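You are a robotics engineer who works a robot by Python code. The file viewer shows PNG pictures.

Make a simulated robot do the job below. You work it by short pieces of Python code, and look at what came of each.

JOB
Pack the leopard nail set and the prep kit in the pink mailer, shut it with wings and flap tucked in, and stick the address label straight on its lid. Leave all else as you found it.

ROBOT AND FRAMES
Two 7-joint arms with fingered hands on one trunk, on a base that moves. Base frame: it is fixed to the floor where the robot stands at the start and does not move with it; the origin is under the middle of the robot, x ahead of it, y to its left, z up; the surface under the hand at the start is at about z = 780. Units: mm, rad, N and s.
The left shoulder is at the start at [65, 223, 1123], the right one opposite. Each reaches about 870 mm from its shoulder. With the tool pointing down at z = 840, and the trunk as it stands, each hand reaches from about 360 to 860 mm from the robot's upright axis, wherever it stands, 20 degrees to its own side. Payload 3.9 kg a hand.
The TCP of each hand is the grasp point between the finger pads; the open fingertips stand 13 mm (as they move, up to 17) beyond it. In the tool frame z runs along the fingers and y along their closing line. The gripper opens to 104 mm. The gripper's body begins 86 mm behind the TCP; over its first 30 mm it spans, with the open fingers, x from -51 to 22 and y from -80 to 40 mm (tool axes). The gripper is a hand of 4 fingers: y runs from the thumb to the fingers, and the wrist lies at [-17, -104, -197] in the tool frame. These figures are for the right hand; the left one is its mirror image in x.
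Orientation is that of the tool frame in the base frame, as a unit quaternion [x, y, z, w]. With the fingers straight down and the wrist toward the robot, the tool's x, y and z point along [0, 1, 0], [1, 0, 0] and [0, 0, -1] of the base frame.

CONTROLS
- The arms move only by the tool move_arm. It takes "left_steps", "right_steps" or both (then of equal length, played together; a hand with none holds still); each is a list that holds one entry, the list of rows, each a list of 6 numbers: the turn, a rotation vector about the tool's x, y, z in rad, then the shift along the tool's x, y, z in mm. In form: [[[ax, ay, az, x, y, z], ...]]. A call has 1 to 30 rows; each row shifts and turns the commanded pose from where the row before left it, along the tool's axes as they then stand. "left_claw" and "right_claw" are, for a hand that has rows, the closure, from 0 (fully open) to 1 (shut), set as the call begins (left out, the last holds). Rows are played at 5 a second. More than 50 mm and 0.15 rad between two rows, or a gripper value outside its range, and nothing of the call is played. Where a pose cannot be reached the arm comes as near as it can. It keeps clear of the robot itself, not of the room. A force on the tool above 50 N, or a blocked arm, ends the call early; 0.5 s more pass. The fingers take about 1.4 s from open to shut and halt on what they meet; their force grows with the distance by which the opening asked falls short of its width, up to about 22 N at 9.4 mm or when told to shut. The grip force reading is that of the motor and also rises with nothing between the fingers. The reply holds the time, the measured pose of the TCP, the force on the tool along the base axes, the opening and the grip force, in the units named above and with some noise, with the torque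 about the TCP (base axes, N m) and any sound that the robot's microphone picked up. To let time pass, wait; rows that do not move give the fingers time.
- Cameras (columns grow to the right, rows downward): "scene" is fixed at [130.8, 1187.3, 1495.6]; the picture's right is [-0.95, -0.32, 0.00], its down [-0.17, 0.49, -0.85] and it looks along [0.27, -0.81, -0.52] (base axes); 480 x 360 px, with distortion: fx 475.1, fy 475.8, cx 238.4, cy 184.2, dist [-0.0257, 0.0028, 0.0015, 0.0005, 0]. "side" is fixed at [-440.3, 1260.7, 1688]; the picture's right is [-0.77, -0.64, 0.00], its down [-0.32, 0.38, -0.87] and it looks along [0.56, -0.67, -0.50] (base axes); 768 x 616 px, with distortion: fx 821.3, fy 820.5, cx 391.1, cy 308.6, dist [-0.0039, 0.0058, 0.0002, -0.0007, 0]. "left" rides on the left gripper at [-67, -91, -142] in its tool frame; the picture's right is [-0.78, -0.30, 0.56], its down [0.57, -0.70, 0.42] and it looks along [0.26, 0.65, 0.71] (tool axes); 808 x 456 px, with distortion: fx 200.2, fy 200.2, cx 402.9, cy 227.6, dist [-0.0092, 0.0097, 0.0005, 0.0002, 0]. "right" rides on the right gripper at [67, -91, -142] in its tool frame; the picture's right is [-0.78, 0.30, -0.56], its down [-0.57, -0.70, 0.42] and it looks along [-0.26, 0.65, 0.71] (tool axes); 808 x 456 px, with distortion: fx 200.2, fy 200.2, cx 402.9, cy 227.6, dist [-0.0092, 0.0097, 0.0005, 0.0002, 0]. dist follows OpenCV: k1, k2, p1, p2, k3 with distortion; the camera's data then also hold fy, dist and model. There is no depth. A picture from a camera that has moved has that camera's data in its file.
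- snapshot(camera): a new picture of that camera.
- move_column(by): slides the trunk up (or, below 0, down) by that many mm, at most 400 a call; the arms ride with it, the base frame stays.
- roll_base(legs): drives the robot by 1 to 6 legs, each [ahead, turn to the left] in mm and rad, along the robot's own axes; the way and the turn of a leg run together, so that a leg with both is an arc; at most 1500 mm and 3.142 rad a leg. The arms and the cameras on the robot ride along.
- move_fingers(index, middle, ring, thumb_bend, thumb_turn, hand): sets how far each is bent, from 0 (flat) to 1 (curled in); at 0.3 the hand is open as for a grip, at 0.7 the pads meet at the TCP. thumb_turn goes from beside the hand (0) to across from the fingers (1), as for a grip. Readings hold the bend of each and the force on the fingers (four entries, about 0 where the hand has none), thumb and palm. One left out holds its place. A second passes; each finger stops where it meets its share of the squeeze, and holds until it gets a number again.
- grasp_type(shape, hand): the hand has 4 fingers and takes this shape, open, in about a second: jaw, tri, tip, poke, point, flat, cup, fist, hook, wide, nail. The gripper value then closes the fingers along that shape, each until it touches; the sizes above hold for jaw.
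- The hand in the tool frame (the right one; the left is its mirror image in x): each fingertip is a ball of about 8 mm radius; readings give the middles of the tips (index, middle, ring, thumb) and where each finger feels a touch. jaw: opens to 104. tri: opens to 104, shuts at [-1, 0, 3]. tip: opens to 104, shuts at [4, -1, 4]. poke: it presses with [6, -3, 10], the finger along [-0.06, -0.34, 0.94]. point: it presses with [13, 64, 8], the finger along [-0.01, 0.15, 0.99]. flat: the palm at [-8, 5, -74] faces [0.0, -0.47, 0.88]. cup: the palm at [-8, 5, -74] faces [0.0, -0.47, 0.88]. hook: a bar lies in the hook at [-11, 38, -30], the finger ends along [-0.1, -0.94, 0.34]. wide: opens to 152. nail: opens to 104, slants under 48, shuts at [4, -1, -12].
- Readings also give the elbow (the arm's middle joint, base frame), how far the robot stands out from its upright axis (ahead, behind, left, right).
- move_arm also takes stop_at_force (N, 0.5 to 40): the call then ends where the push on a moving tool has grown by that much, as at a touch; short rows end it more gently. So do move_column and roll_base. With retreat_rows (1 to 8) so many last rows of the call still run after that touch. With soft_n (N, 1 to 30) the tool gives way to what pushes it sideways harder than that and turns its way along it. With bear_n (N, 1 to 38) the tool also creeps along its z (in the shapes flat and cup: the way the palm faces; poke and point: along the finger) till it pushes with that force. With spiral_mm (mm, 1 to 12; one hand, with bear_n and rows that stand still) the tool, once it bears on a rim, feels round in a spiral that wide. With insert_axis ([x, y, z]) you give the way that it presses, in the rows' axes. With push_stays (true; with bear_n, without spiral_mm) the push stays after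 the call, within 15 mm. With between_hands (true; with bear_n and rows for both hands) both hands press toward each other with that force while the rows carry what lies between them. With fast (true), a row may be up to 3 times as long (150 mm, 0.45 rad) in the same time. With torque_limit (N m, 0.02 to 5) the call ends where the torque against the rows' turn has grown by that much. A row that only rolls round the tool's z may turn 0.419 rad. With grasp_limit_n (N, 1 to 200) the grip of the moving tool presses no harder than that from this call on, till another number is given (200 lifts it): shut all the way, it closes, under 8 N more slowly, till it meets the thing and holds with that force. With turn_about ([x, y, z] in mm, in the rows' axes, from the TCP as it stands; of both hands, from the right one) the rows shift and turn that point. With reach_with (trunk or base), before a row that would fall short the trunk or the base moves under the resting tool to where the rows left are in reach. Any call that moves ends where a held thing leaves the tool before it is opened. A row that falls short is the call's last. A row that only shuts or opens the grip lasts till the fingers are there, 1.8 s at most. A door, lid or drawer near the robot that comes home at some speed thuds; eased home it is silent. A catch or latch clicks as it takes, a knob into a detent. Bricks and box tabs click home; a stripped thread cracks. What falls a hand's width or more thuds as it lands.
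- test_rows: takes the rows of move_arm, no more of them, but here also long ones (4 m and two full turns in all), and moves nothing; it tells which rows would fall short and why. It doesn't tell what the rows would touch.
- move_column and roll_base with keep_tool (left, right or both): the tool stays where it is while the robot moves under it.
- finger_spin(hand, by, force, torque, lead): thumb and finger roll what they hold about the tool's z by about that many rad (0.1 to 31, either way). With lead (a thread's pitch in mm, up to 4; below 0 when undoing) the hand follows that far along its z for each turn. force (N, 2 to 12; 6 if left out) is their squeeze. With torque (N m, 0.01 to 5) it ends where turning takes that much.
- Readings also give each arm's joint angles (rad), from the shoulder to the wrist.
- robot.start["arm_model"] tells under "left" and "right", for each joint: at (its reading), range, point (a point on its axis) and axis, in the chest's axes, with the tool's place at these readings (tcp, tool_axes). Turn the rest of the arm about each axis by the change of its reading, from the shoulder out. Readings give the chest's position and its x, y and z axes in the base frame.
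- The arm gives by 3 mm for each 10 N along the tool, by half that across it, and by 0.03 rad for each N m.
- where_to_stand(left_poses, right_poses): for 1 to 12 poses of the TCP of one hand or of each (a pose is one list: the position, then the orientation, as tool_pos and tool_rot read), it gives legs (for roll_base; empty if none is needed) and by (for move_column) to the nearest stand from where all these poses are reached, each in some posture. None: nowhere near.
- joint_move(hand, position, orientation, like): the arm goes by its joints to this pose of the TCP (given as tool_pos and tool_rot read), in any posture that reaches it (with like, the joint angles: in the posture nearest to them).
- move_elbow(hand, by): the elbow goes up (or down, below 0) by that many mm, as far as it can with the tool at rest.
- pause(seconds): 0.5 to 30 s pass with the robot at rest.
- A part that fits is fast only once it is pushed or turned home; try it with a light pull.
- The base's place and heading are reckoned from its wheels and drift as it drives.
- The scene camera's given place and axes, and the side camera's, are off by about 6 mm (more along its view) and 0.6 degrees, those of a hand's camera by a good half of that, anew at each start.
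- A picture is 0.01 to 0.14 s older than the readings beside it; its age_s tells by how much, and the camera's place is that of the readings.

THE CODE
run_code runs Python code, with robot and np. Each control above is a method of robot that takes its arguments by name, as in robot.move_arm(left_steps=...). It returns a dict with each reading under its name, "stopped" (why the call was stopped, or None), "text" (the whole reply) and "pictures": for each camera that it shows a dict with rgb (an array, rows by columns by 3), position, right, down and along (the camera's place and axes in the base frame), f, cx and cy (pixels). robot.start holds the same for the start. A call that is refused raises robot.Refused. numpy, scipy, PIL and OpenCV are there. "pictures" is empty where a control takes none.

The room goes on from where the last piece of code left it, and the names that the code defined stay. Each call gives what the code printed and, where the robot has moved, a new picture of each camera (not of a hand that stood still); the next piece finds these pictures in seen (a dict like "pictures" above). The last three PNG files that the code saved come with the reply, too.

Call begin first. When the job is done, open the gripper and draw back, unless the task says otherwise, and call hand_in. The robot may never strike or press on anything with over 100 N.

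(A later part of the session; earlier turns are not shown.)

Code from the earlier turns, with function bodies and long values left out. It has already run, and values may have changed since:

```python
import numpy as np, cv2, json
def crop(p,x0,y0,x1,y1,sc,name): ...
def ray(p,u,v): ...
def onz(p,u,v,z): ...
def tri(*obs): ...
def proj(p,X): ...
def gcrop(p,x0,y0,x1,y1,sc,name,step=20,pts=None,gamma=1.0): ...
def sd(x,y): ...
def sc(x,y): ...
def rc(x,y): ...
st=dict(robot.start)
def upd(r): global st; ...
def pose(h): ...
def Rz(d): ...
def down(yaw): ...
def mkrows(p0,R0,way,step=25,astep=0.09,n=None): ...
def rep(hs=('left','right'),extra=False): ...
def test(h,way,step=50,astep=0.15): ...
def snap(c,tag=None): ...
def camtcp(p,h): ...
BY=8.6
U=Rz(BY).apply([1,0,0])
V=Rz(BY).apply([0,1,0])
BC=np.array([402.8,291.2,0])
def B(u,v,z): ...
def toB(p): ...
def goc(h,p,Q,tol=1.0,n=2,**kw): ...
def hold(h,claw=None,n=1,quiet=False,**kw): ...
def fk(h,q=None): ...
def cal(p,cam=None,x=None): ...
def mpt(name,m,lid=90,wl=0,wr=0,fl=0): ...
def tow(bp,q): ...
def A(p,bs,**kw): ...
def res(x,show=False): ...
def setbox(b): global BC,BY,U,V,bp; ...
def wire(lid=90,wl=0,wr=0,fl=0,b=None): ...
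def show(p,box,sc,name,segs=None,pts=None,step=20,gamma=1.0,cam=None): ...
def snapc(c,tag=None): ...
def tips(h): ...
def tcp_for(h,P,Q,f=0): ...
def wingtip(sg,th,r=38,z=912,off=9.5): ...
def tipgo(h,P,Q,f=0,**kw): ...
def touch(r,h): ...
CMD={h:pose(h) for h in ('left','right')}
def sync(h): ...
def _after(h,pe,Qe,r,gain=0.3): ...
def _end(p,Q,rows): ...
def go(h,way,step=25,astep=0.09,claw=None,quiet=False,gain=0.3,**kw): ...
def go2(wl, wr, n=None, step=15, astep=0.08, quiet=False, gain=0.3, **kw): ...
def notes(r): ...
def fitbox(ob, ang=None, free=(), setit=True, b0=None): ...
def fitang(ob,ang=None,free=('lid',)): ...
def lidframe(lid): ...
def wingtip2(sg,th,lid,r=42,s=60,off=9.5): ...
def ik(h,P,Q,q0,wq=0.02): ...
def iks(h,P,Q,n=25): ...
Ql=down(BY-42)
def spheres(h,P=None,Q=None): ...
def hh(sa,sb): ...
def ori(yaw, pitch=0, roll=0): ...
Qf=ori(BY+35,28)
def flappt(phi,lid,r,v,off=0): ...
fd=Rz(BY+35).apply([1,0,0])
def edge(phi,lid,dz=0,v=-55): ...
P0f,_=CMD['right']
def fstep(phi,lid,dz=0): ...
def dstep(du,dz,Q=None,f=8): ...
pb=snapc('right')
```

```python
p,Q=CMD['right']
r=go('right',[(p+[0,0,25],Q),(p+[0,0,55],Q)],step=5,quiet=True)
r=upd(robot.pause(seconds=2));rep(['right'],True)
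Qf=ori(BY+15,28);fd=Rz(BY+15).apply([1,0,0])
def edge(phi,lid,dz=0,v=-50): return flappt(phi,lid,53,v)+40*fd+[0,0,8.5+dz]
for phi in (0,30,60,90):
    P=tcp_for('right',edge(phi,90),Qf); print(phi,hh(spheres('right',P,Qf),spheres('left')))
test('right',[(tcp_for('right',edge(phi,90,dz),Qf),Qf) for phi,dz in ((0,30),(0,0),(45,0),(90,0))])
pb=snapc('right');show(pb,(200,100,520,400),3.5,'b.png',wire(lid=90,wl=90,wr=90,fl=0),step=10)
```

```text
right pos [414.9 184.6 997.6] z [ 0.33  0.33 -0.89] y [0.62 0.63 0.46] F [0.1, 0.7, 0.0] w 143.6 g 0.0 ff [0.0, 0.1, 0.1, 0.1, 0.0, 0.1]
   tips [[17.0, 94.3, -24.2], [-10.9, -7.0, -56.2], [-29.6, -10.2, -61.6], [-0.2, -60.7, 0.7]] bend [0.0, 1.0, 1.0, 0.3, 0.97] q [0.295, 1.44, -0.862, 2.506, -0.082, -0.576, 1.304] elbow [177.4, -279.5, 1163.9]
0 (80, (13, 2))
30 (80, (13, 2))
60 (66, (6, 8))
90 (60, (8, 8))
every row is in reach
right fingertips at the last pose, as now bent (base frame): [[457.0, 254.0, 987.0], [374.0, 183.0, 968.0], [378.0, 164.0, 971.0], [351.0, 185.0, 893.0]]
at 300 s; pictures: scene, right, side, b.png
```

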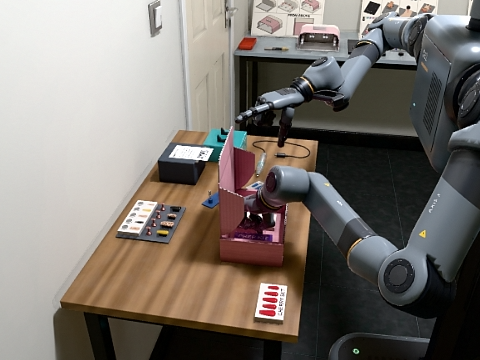

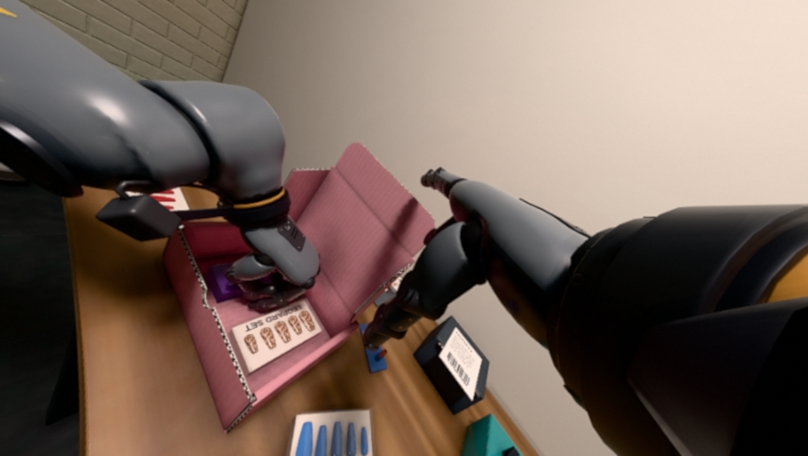

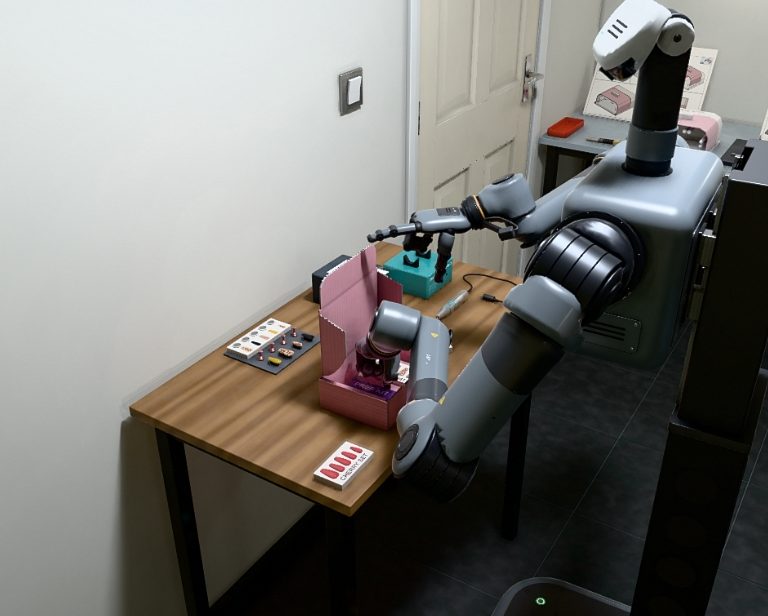

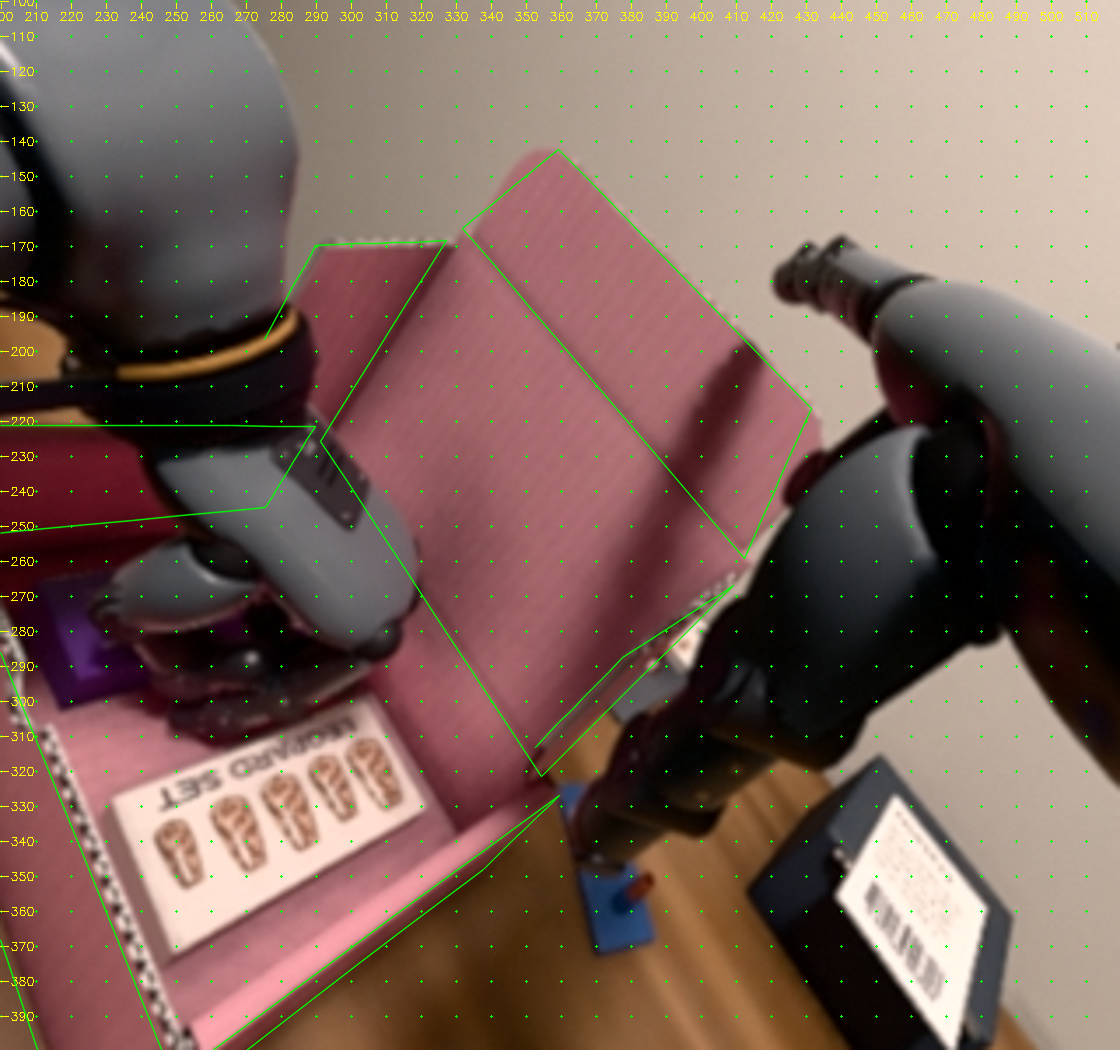

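```python
tipgo('right',[edge(0,90,28),edge(0,90,14)],Qf,step=8,quiet=True)
tipgo('right',[edge(0,90,12)],Qf,quiet=True)
print(toB(tips('right')[0]),toB(edge(0,90)))
r=tipgo('right',[edge(0,90,-12)],Qf,step=1.5,stop_at_force=2.5)
print(toB(tips('right')[0]))
if r['stopped']:
    for du,dz in ((-8,-3),(-10,-2),(-10,-3),(-3,-4),(0,-4),(0,-4)):
        r=dstep(du,dz,f=10)
        if r['stopped'] or st['right_finger forces'][0]>20: break
pb=snapc('right');show(pb,(200,80,520,380),3.5,'b.png',wire(lid=88,wl=90,wr=90,fl=35),step=10)
```

```text
[ 108.8  -40.2 1049.8] [ 106.9  -39.6 1039.3]
   > left_still pressing with: 12
   > left_touch: [[-10.1, -11.0, 6.0], -, -, -]
   > right_touch: [[15.7, 62.1, -46.4], -, -, -]
   > stopped in row 16 (right hand): the force on the tool changed by as much as was asked; the commanded pose now lies on the row's line, as far along as the tool got
right pos [451.4 217.4 967. ] z [ 0.42  0.2  -0.88] y [0.8  0.38 0.47] F [-0.4, 0.4, 1.5] w 141.3 g 0.7 ff [1.7, 0.0, 0.1, 0.0, 0.0, 0.0]
STOPPED stopped in row 16 (right hand): the force on the tool changed by as much as was asked; the commanded pose now lies on the row's line, as far along as the tool got
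[ 107.5  -40.9 1029.2]
[  99.5  -40.7 1032.5] [2.7, 0.0, 0.1] [0.5 0.3 3.2] ['right_touch: [[15.3, 63.9, -48.0], -, -, -]']
[  89.1  -40.2 1032.4] [7.4, 0.0, 0.0] [-0.3  1.1  7.6] ['right_touch: [[13.9, 63.0, -45.5], -, -, -]']
[  80.4  -40.  1028.8] [8.1, 0.0, 0.0] [-1.1  0.6  8.1] ['right_touch: [[13.8, 64.2, -46.0], -, -, -]']
[  75.3  -39.3 1028.9] [11.1, 0.0, 0.1] [-1.2  0.3 11.2] ['right_touch: [[13.7, 64.2, -47.4], -, -, -]']
[  73.3  -39.  1034. ] [16.3, 0.1, 0.0] [-1.3 -1.8 15.7] ['right_touch: [[14.3, 63.7, -48.0], -, -, -]']
[  73.1  -39.9 1037.7] [19.5, 0.0, 0.0] [-2.4 -0.5 19.9] ['right_touch: [[13.6, 64.0, -48.2], -, -, -]']
at 313 s; pictures: scene, right, side, b.png
```

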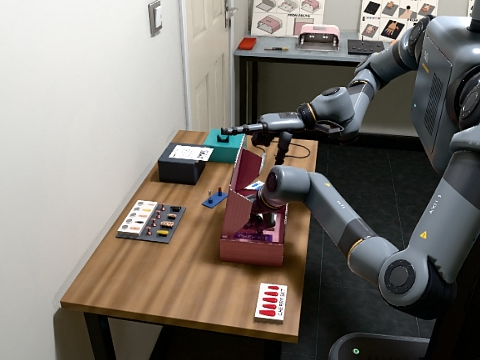

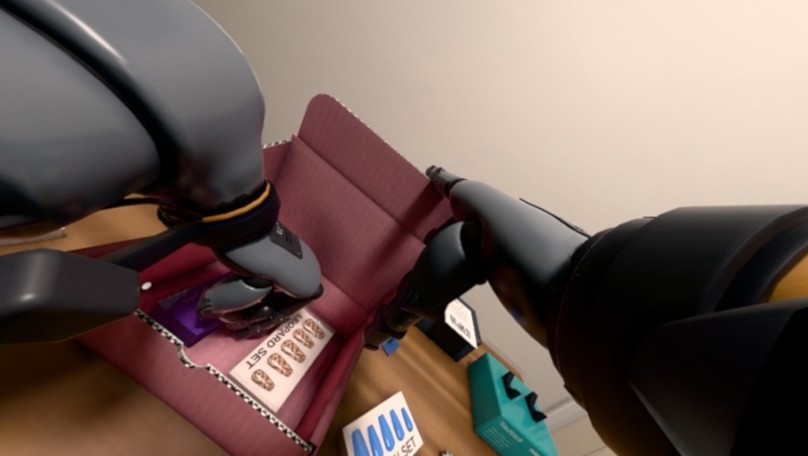

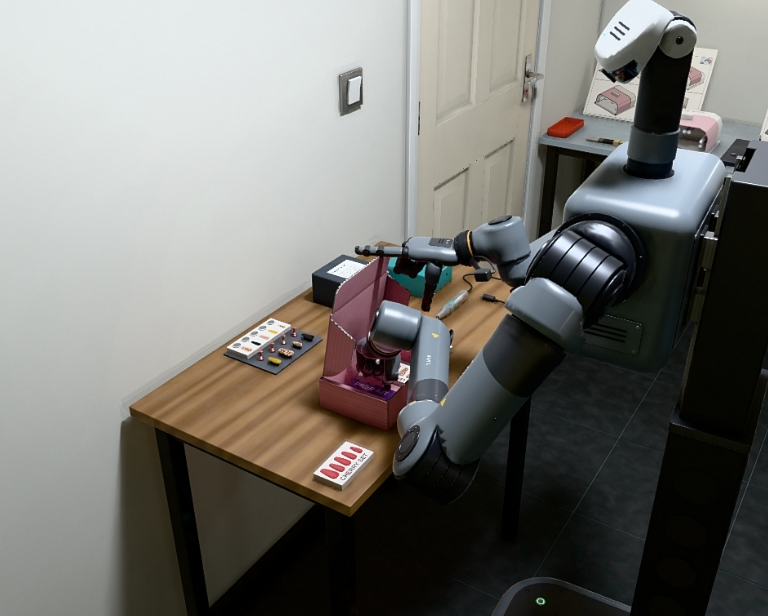

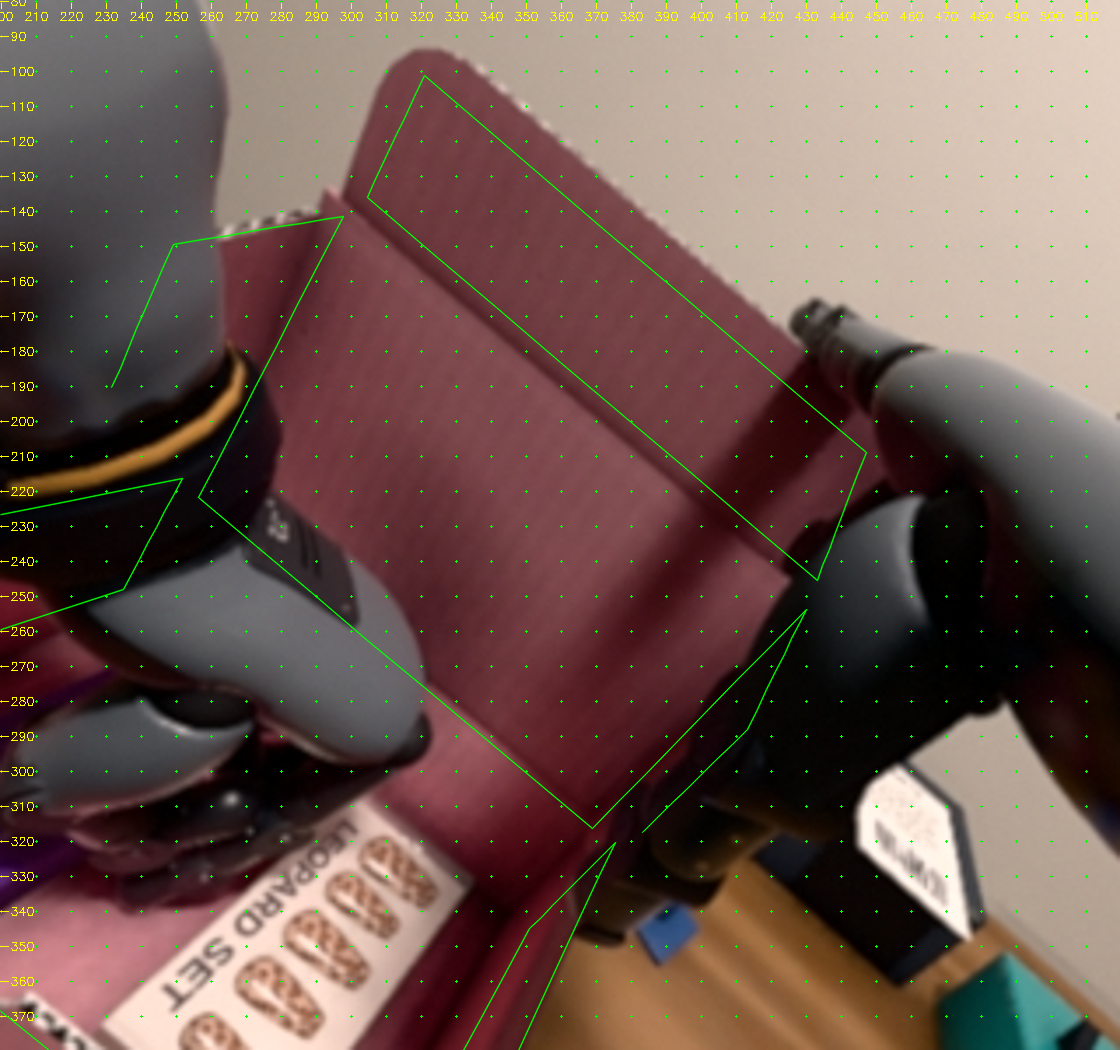

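```python
for du,dz in ((-5,-0.5),(-5,-1),(-5,-1.5),(-5,-2)):
    r=dstep(du,dz,f=6)
    if r['stopped'] or st['right_finger forces'][0]>22: break
pb=snapc('right');show(pb,(200,60,520,360),3,'b.png',wire(lid=84,wl=90,wr=90,fl=35),step=10)
ps=snapc('scene');show(ps,(190,100,320,280),5,'a.png',wire(lid=84,wl=90,wr=90,fl=35),step=10)
```

```text
[  69.6  -40.7 1031. ] [15.7, 0.0, 0.0] [-2.9 -1.7 14.8] ['right_touch: [[14.0, 65.7, -50.3], -, -, -]']
[  65.2  -39.3 1030.2] [15.5, 0.0, 0.1] [-2.7 -2.1 15.3] ['right_touch: [[14.1, 66.3, -50.5], -, -, -]']
[  59.5  -38.5 1035.9] [17.1, 0.0, 0.0] [-3.3 -0.7 17. ] ['right_touch: [[14.1, 64.8, -48.2], -, -, -]']
[  53.8  -39.9 1031.8] [17.6, 0.0, 0.0] [-3.2 -1.1 16.6] ['right_touch: [[13.1, 64.6, -48.7], -, -, -]']
at 318 s; pictures: scene, right, side, b.png, a.png
```

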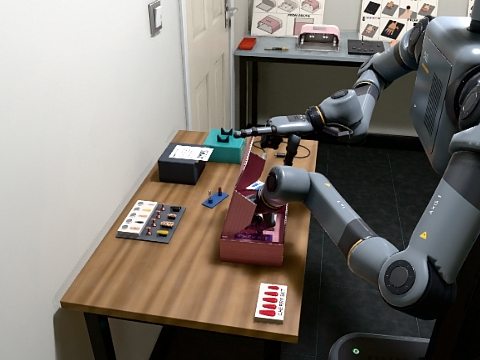

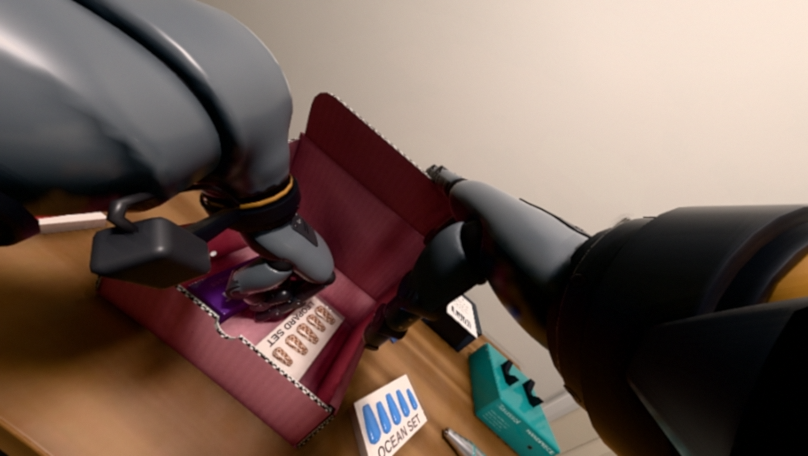

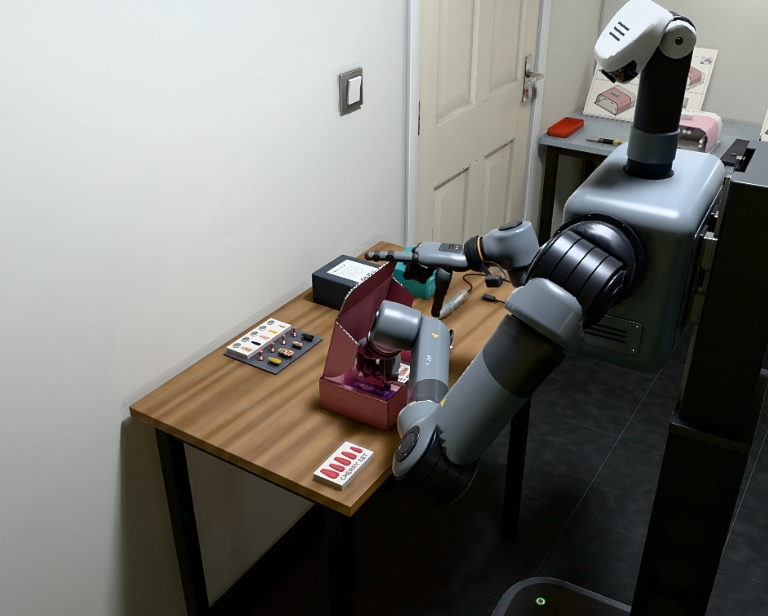

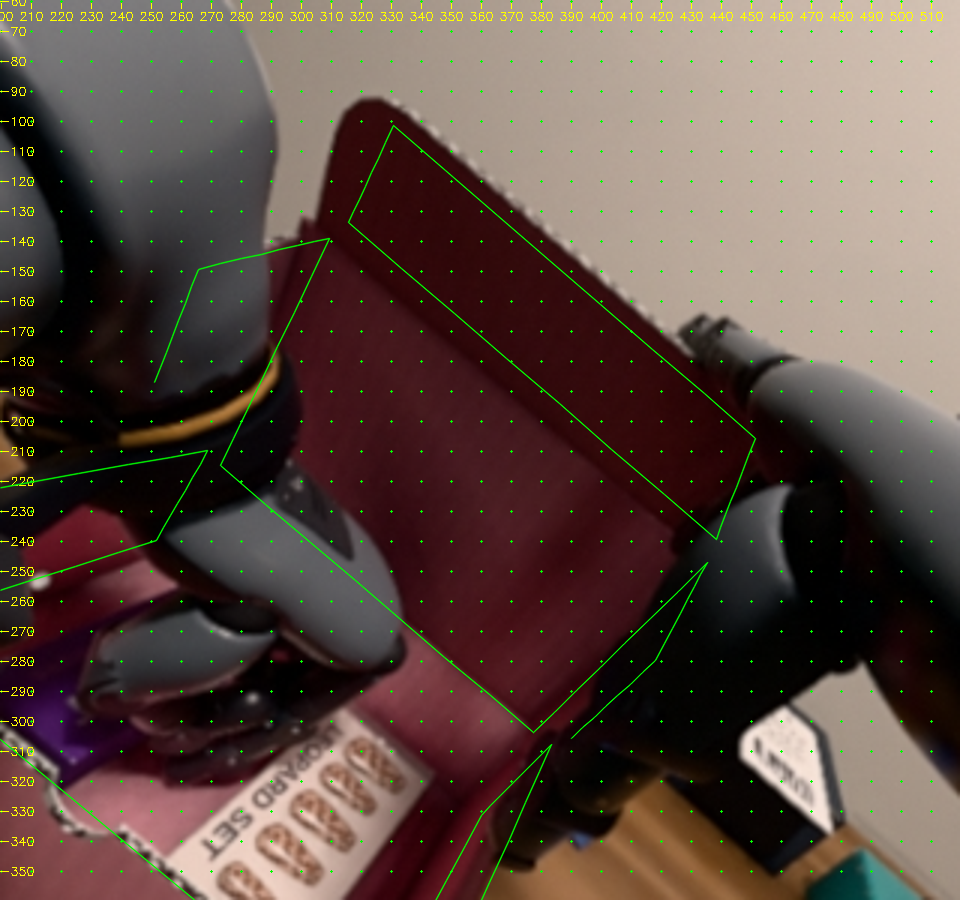

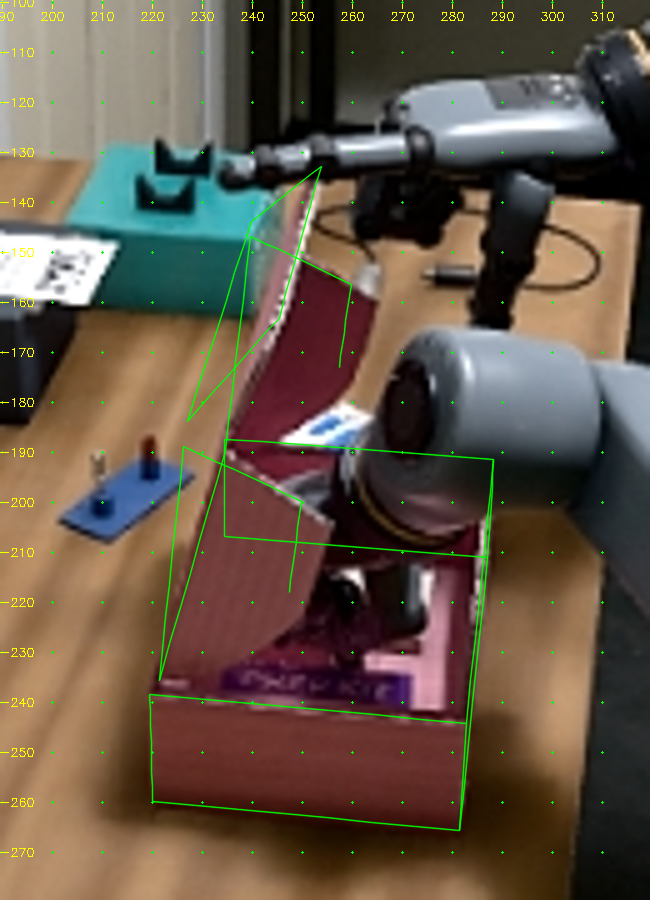

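```python
p,Q=CMD['right']
r=go('right',[(p+15*U+[0,0,12],Q),(p+35*U+[0,0,30],Q),(p+40*U+[0,0,55],Q)],step=4,quiet=True)
Qf=ori(BY+50,26)
r=tipgo('right',[B(70,-70,1075)],Qf,step=15)
sync('left');p,Q=pose('left')
r=go('left',[(p+[0,0,15],Q)],step=3,quiet=True)
wl_=[(p+[0,0,60]-5*U,Q),(B(-30,15,900),Ql),(B(-55,120,950),down(BY-60)),(B(-20,270,960),down(BY-80))]
test('left',wl_)
r=go('left',wl_,step=20)
r=upd(robot.grasp_type(shape='jaw',hand='left'));r=upd(robot.pause(seconds=1))
r=upd(robot.move_fingers(index=0.0,middle=1,ring=1,hand='left'));r=upd(robot.pause(seconds=5));rep(['left'],True)
pa=snapc('left');pb=snapc('right')
show(pa,(240,40,520,280),3.5,'a.png',wire(lid=88,wl=90,wr=90,fl=0),step=10)
show(pb,(160,120,480,420),3.2,'b.png',wire(lid=88,wl=90,wr=90,fl=0),step=10)
```

```text
> left_still pressing with: 12
   > left_touch: [[-10.7, -12.2, 5.8], -, -, -]
right pos [ 456.4  155.7 1013. ] z [ 0.21  0.38 -0.9 ] y [0.44 0.78 0.43] F [-0.2, -0.3, -0.8] w 143.3 g 0.0 ff [0.0, 0.1, 0.1, 0.0, 0.1, 0.1]
every row is in reach
left fingertips at the last pose, as now bent (base frame): [[321.0, 543.0, 959.0], [336.0, 553.0, 1008.0], [353.0, 563.0, 1016.0], [321.0, 546.0, 1002.0]]
left pos [326.5 546.  954.4] z [-0.  0. -1.] y [ 0.35 -0.94 -0.  ] F [0.6, -1.1, 0.6] w 0.0 g 0.1 ff [0.0, 0.0, 0.0, 0.0, 0.0, 0.0]
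left pos [326.4 546.2 954.2] z [-0.  0. -1.] y [ 0.35 -0.94 -0.  ] F [-0.7, -0.8, 0.1] w 143.0 g 0.1 ff [0.0, 0.0, 0.0, 0.0, 0.1, 0.0]
   tips [[-16.5, 94.8, -24.6], [10.9, -6.9, -55.5], [30.1, -9.8, -61.6], [0.0, -59.7, 0.9]] bend [0.0, 1.0, 1.0, 0.34, 0.98] q [0.129, 1.335, -0.119, 2.108, 1.855, -1.264, -0.874] elbow [-38.1, 703.1, 1145.5]
at 338 s; pictures: scene, right, left, side, a.png, b.png
```

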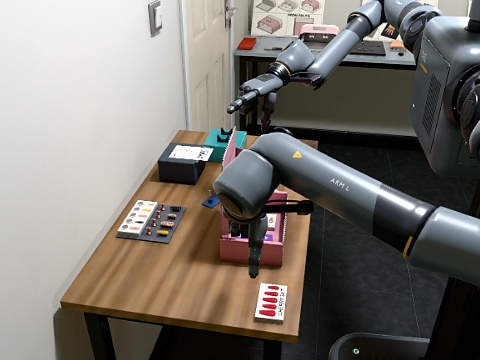

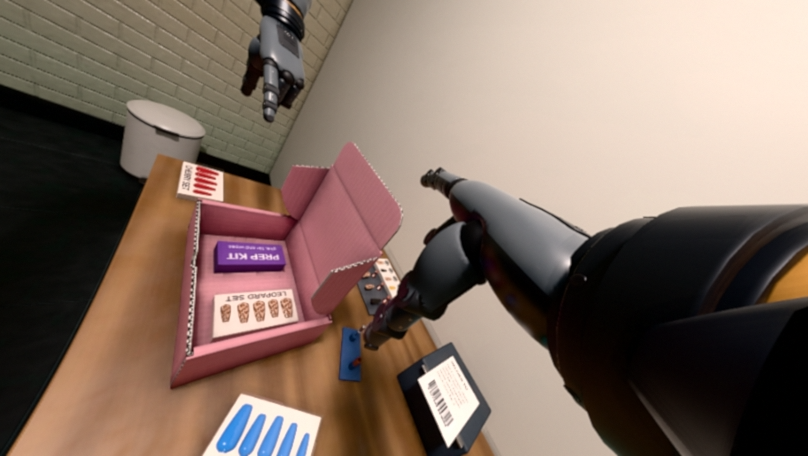

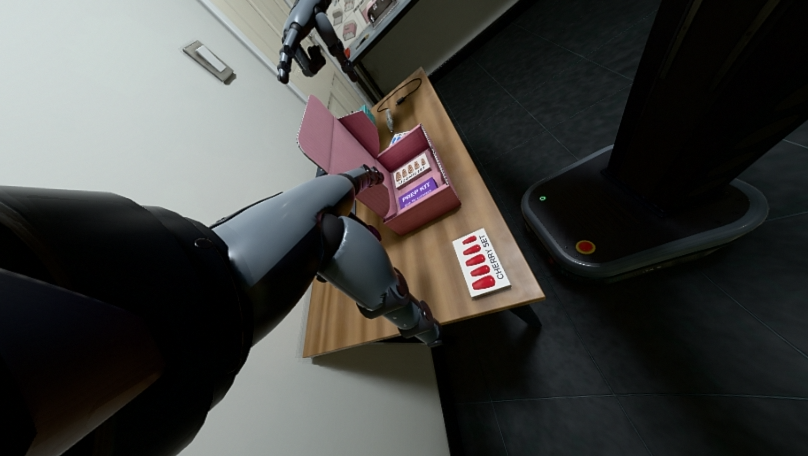

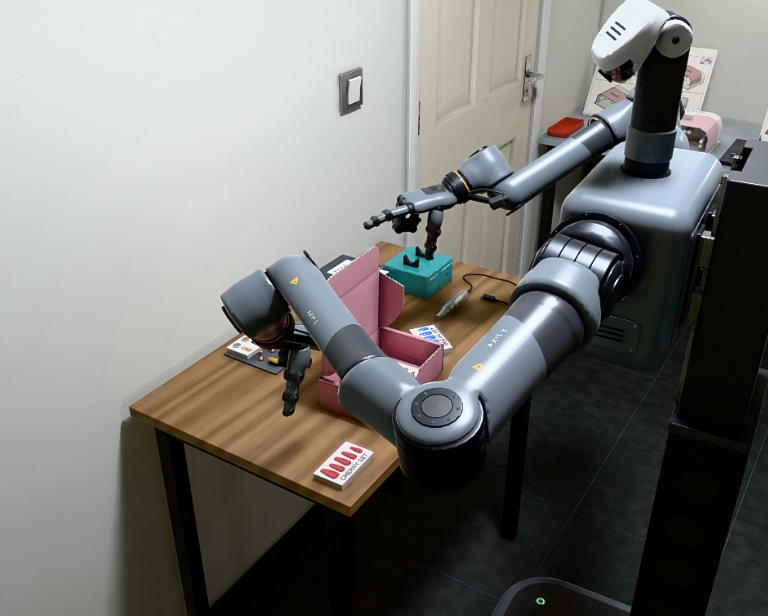

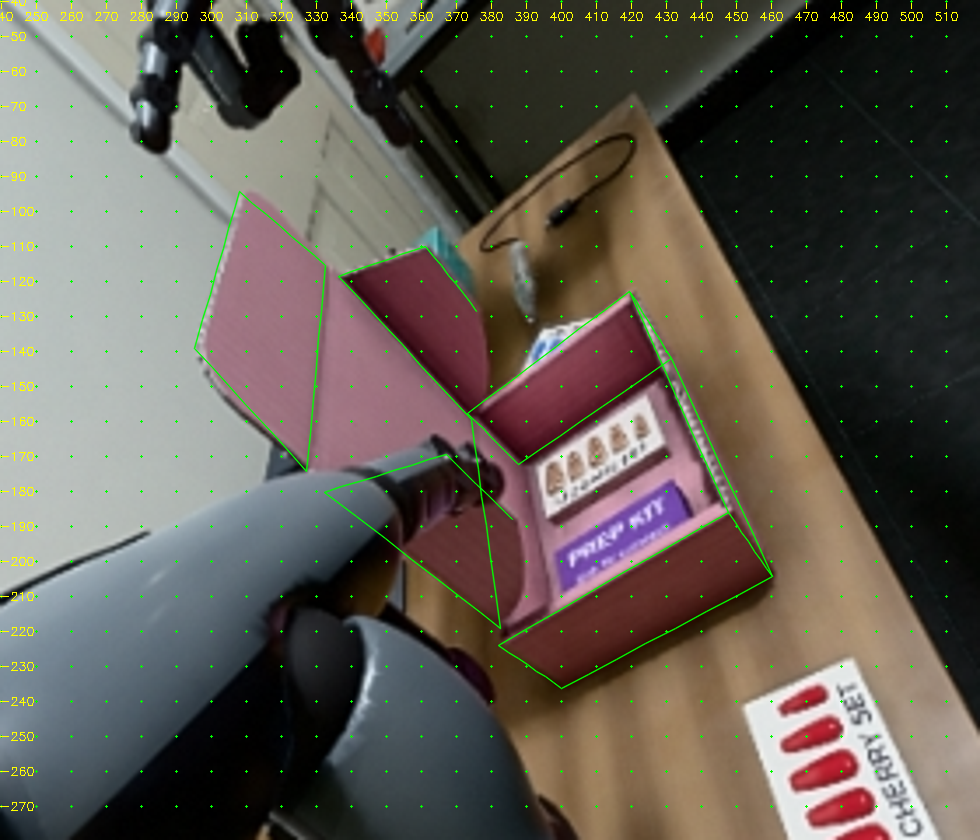

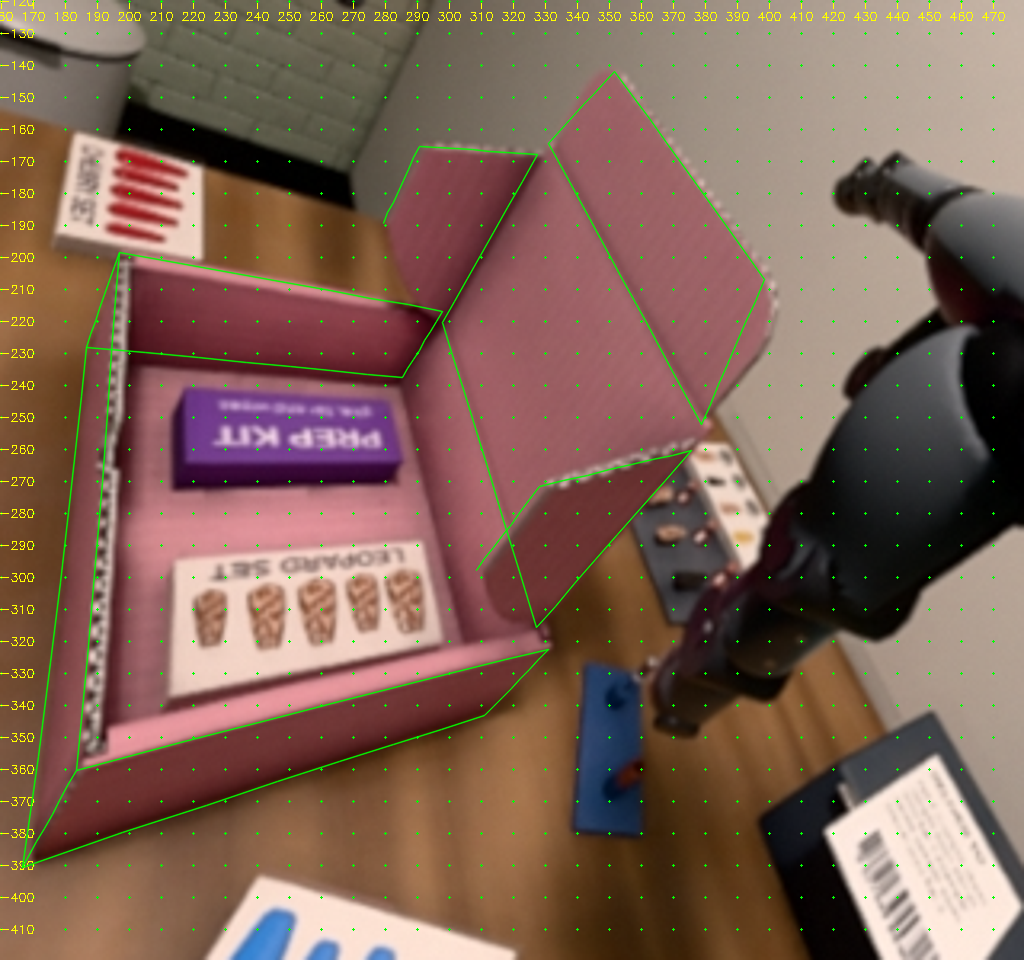

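```python
fd=Rz(BY+50).apply([1,0,0])
def edge(lid,dr=0,v=-35): 
    o,e,nn=lidframe(lid);return o+e*(188+dr)+V*v+22*fd+[0,0,8.5]
test('right',[(tcp_for('right',edge(l,dr),Qf),Qf) for l,dr in ((88,20),(88,0),(70,0),(55,0),(45,0))])
tipgo('right',[edge(88,25),edge(88,12)],Qf,step=8,quiet=True)
r=tipgo('right',[edge(88,-12)],Qf,step=1.5,stop_at_force=2.5)
print(toB(tips('right')[0]),toB(edge(88)))
if r['stopped']:
    Pc=CMD['right'][0].copy();dz=-3.0;lid=88
    for lid in (86,82,78,74,70,66,62):
        r=go('right',[(Pc+edge(lid)-edge(88)+[0,0,dz],Qf)],step=3,quiet=True,gain=0,stop_at_force=10)
        F=st['right_finger forces'][0]
        print(lid,round(dz,1),toB(tips('right')[0]),st['right_finger forces'][:3],toB(BC+np.array(st['right_force'])),touch(r,'right'))
        if r['stopped']: break
        dz+=float(np.clip((F-6)*0.6,-2.5,2))
pa=snapc('left');pb=snapc('right')
show(pa,(240,40,520,280),3.5,'a.png',wire(lid=lid,wl=90,wr=90,fl=0),step=10)
show(pb,(160,80,520,400),3,'b.png',wire(lid=lid,wl=90,wr=90,fl=0),step=10)
```

```text
every row is in reach
right fingertips at the last pose, as now bent (base frame): [[349.0, 255.0, 983.0], [321.0, 150.0, 967.0], [335.0, 136.0, 970.0], [301.0, 136.0, 892.0]]
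   > right_touch: [[16.4, 79.7, -27.8], -, -, -]
   > stopped in row 14 (right hand): the force on the tool changed by as much as was asked; the commanded pose now lies on the row's line, as far along as the tool got
right pos [453.1 208.1 974.2] z [ 0.22  0.39 -0.89] y [0.44 0.78 0.45] F [1.1, 0.9, 4.2] w 142.7 g 2.4 ff [4.2, 0.0, 0.0, 0.1, 0.0, 0.1]
STOPPED stopped in row 14 (right hand): the force on the tool changed by as much as was asked; the commanded pose now lies on the row's line, as far along as the tool got
[  77.8  -17.6 1036.8] [  75.8  -18.1 1038. ]
86 -3.0 [  69.5  -14.9 1039.5] [9.6, 0.1, 0.0] [ 0.1  0.3 10.2] ['right_touch: [[16.0, 82.0, -30.5], -, -, -]']
82 -1.0 [  55.4  -16.3 1034.8] [4.5, 0.0, 0.0] [ 0.2 -0.9  4.9] ['right_touch: [[16.1, 82.0, -31.1], -, -, -]']
78 -1.9 [  40.3  -16.2 1032.5] [4.6, 0.0, 0.0] [-0.1  0.   5.1] ['right_touch: [[17.6, 82.5, -30.4], -, -, -]']
74 -2.7 [  28.6  -15.3 1029.4] [5.4, 0.0, 0.1] [-0.3  0.7  6.2] ['right_touch: [[17.4, 82.1, -31.8], -, -, -]']
70 -3.1 [  16.9  -16.8 1023. ] [2.1, 0.0, 0.0] [-0.9 -0.8  2.2] ['right_touch: [[17.7, 74.1, -36.4], -, -, -]']
66 -5.4 [   2.6  -14.6 1016.8] [5.7, 0.9, 0.0] [-0.8 -0.4  4.9] ['right_touch: [[17.0, 69.7, -37.0], [-14.9, 34.1, -45.0], -, -]']
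62 -5.6 [  -5.   -13.6 1015. ] [2.1, 0.0, 0.0] [-0.  -0.6  1.6] ['right_touch: [[16.9, 76.3, -40.2], -, -, -]']
at 354 s; pictures: scene, right, side, a.png, b.png
```

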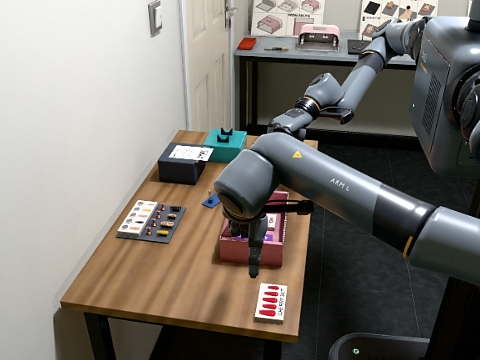

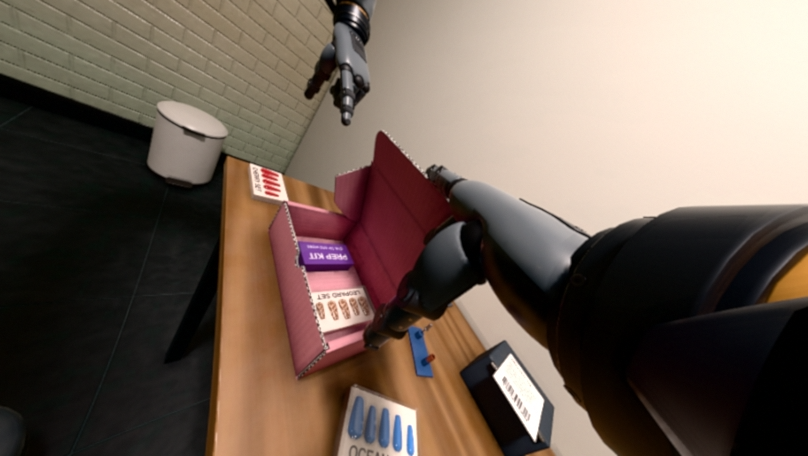

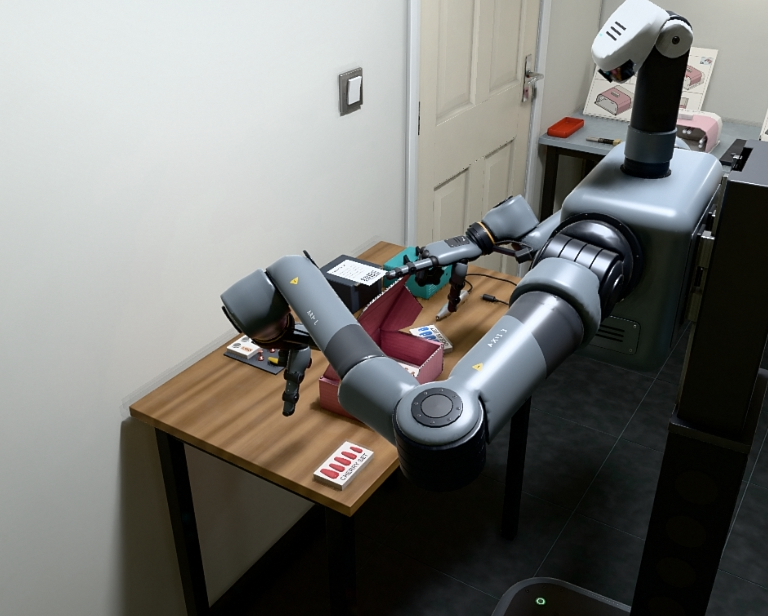

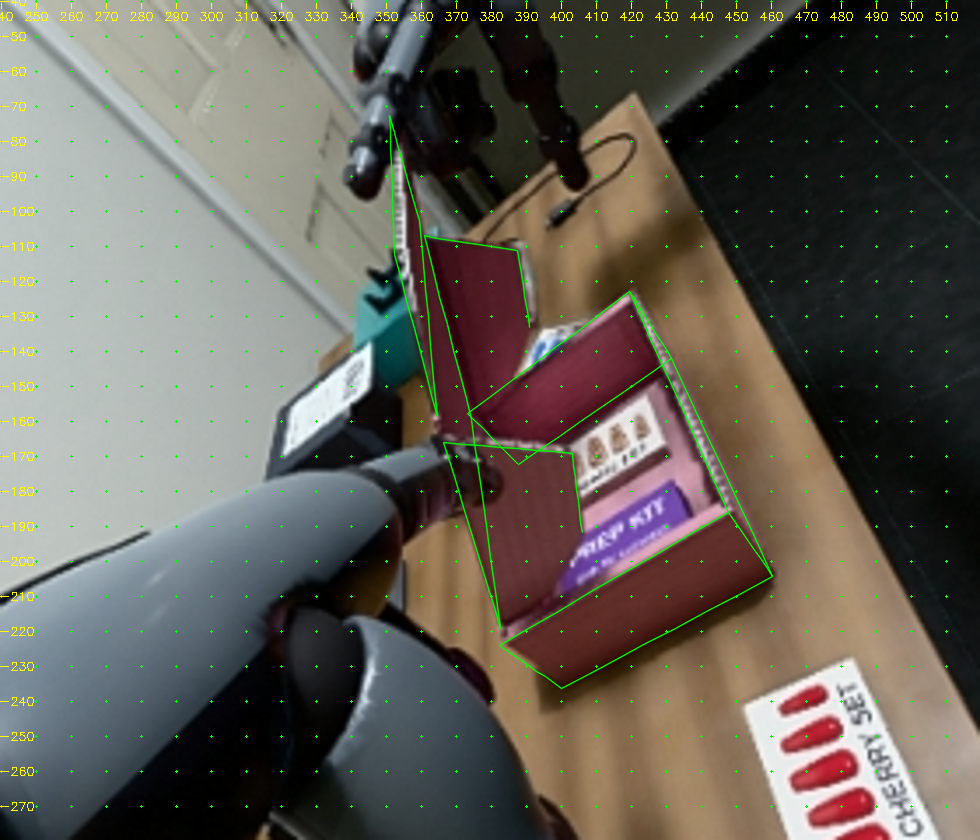

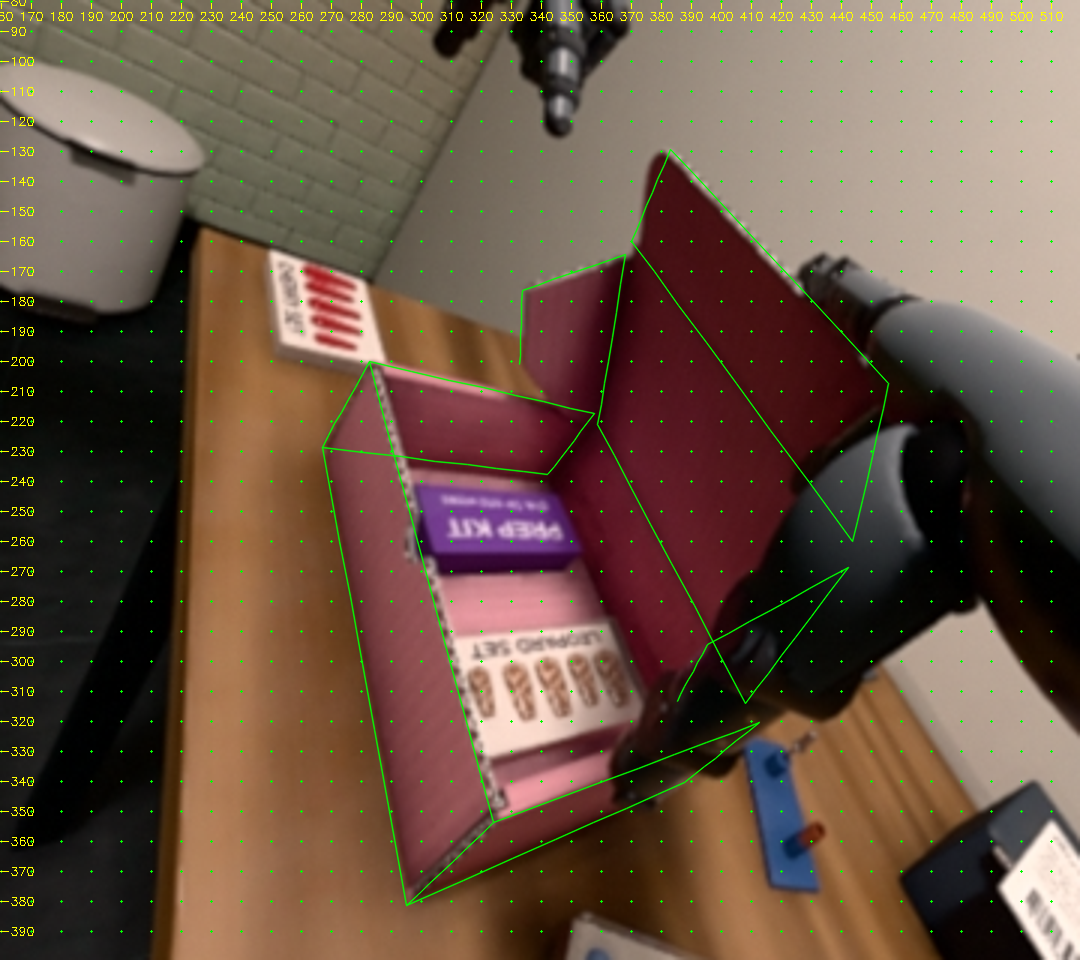

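```python
for lid in (58,54,50,47,44):
    r=go('right',[(Pc+edge(lid)-edge(88)+[0,0,dz],Qf)],step=3,quiet=True,gain=0,stop_at_force=8)
    F=st['right_finger forces'][0]
    print(lid,round(dz,1),toB(tips('right')[0]),st['right_finger forces'][:3],toB(BC+np.array(st['right_force'])),touch(r,'right'))
    if r['stopped'] or F>7: break
pa=snapc('left');pb=snapc('right')
show(pa,(290,60,500,260),5,'a.png',wire(lid=lid,wl=90,wr=90,fl=0),step=10,gamma=0.7)
show(pb,(240,100,520,400),3.3,'b.png',wire(lid=lid,wl=90,wr=90,fl=0),step=10,gamma=0.7)
```

```text
58 -8.0 [ -19.8  -15.5 1002.7] [4.9, 2.0, 0.0] [-1.8  0.4  4.5] ['right_touch: [[15.6, 68.5, -39.6], [-13.3, 34.9, -46.3], -, -]']
54 -8.0 [-26.5 -16.9 995.2] [0.8, 0.0, 0.1] [ 0.4  0.7 -0.6] ['right_touch: [[17.6, 70.8, -44.0], -, -, -]']
50 -8.0 [-37.7 -15.2 985.8] [1.1, 0.0, 0.0] [ 0.2 -1.   1. ] ['right_touch: [[18.1, 69.5, -43.2], -, -, -]']
47 -8.0 [-45.8 -17.7 974.4] [1.2, 0.1, 0.0] [-0.7  1.2  0.6] ['right_touch: [[17.8, 68.2, -40.8], -, -, -]']
44 -8.0 [-53.4 -16.3 968.8] [1.5, 0.0, 0.0] [ 0.1 -0.6  2.1] ['right_touch: [[17.0, 67.2, -38.5], -, -, -]']
at 361 s; pictures: scene, right, side, a.png, b.png
```

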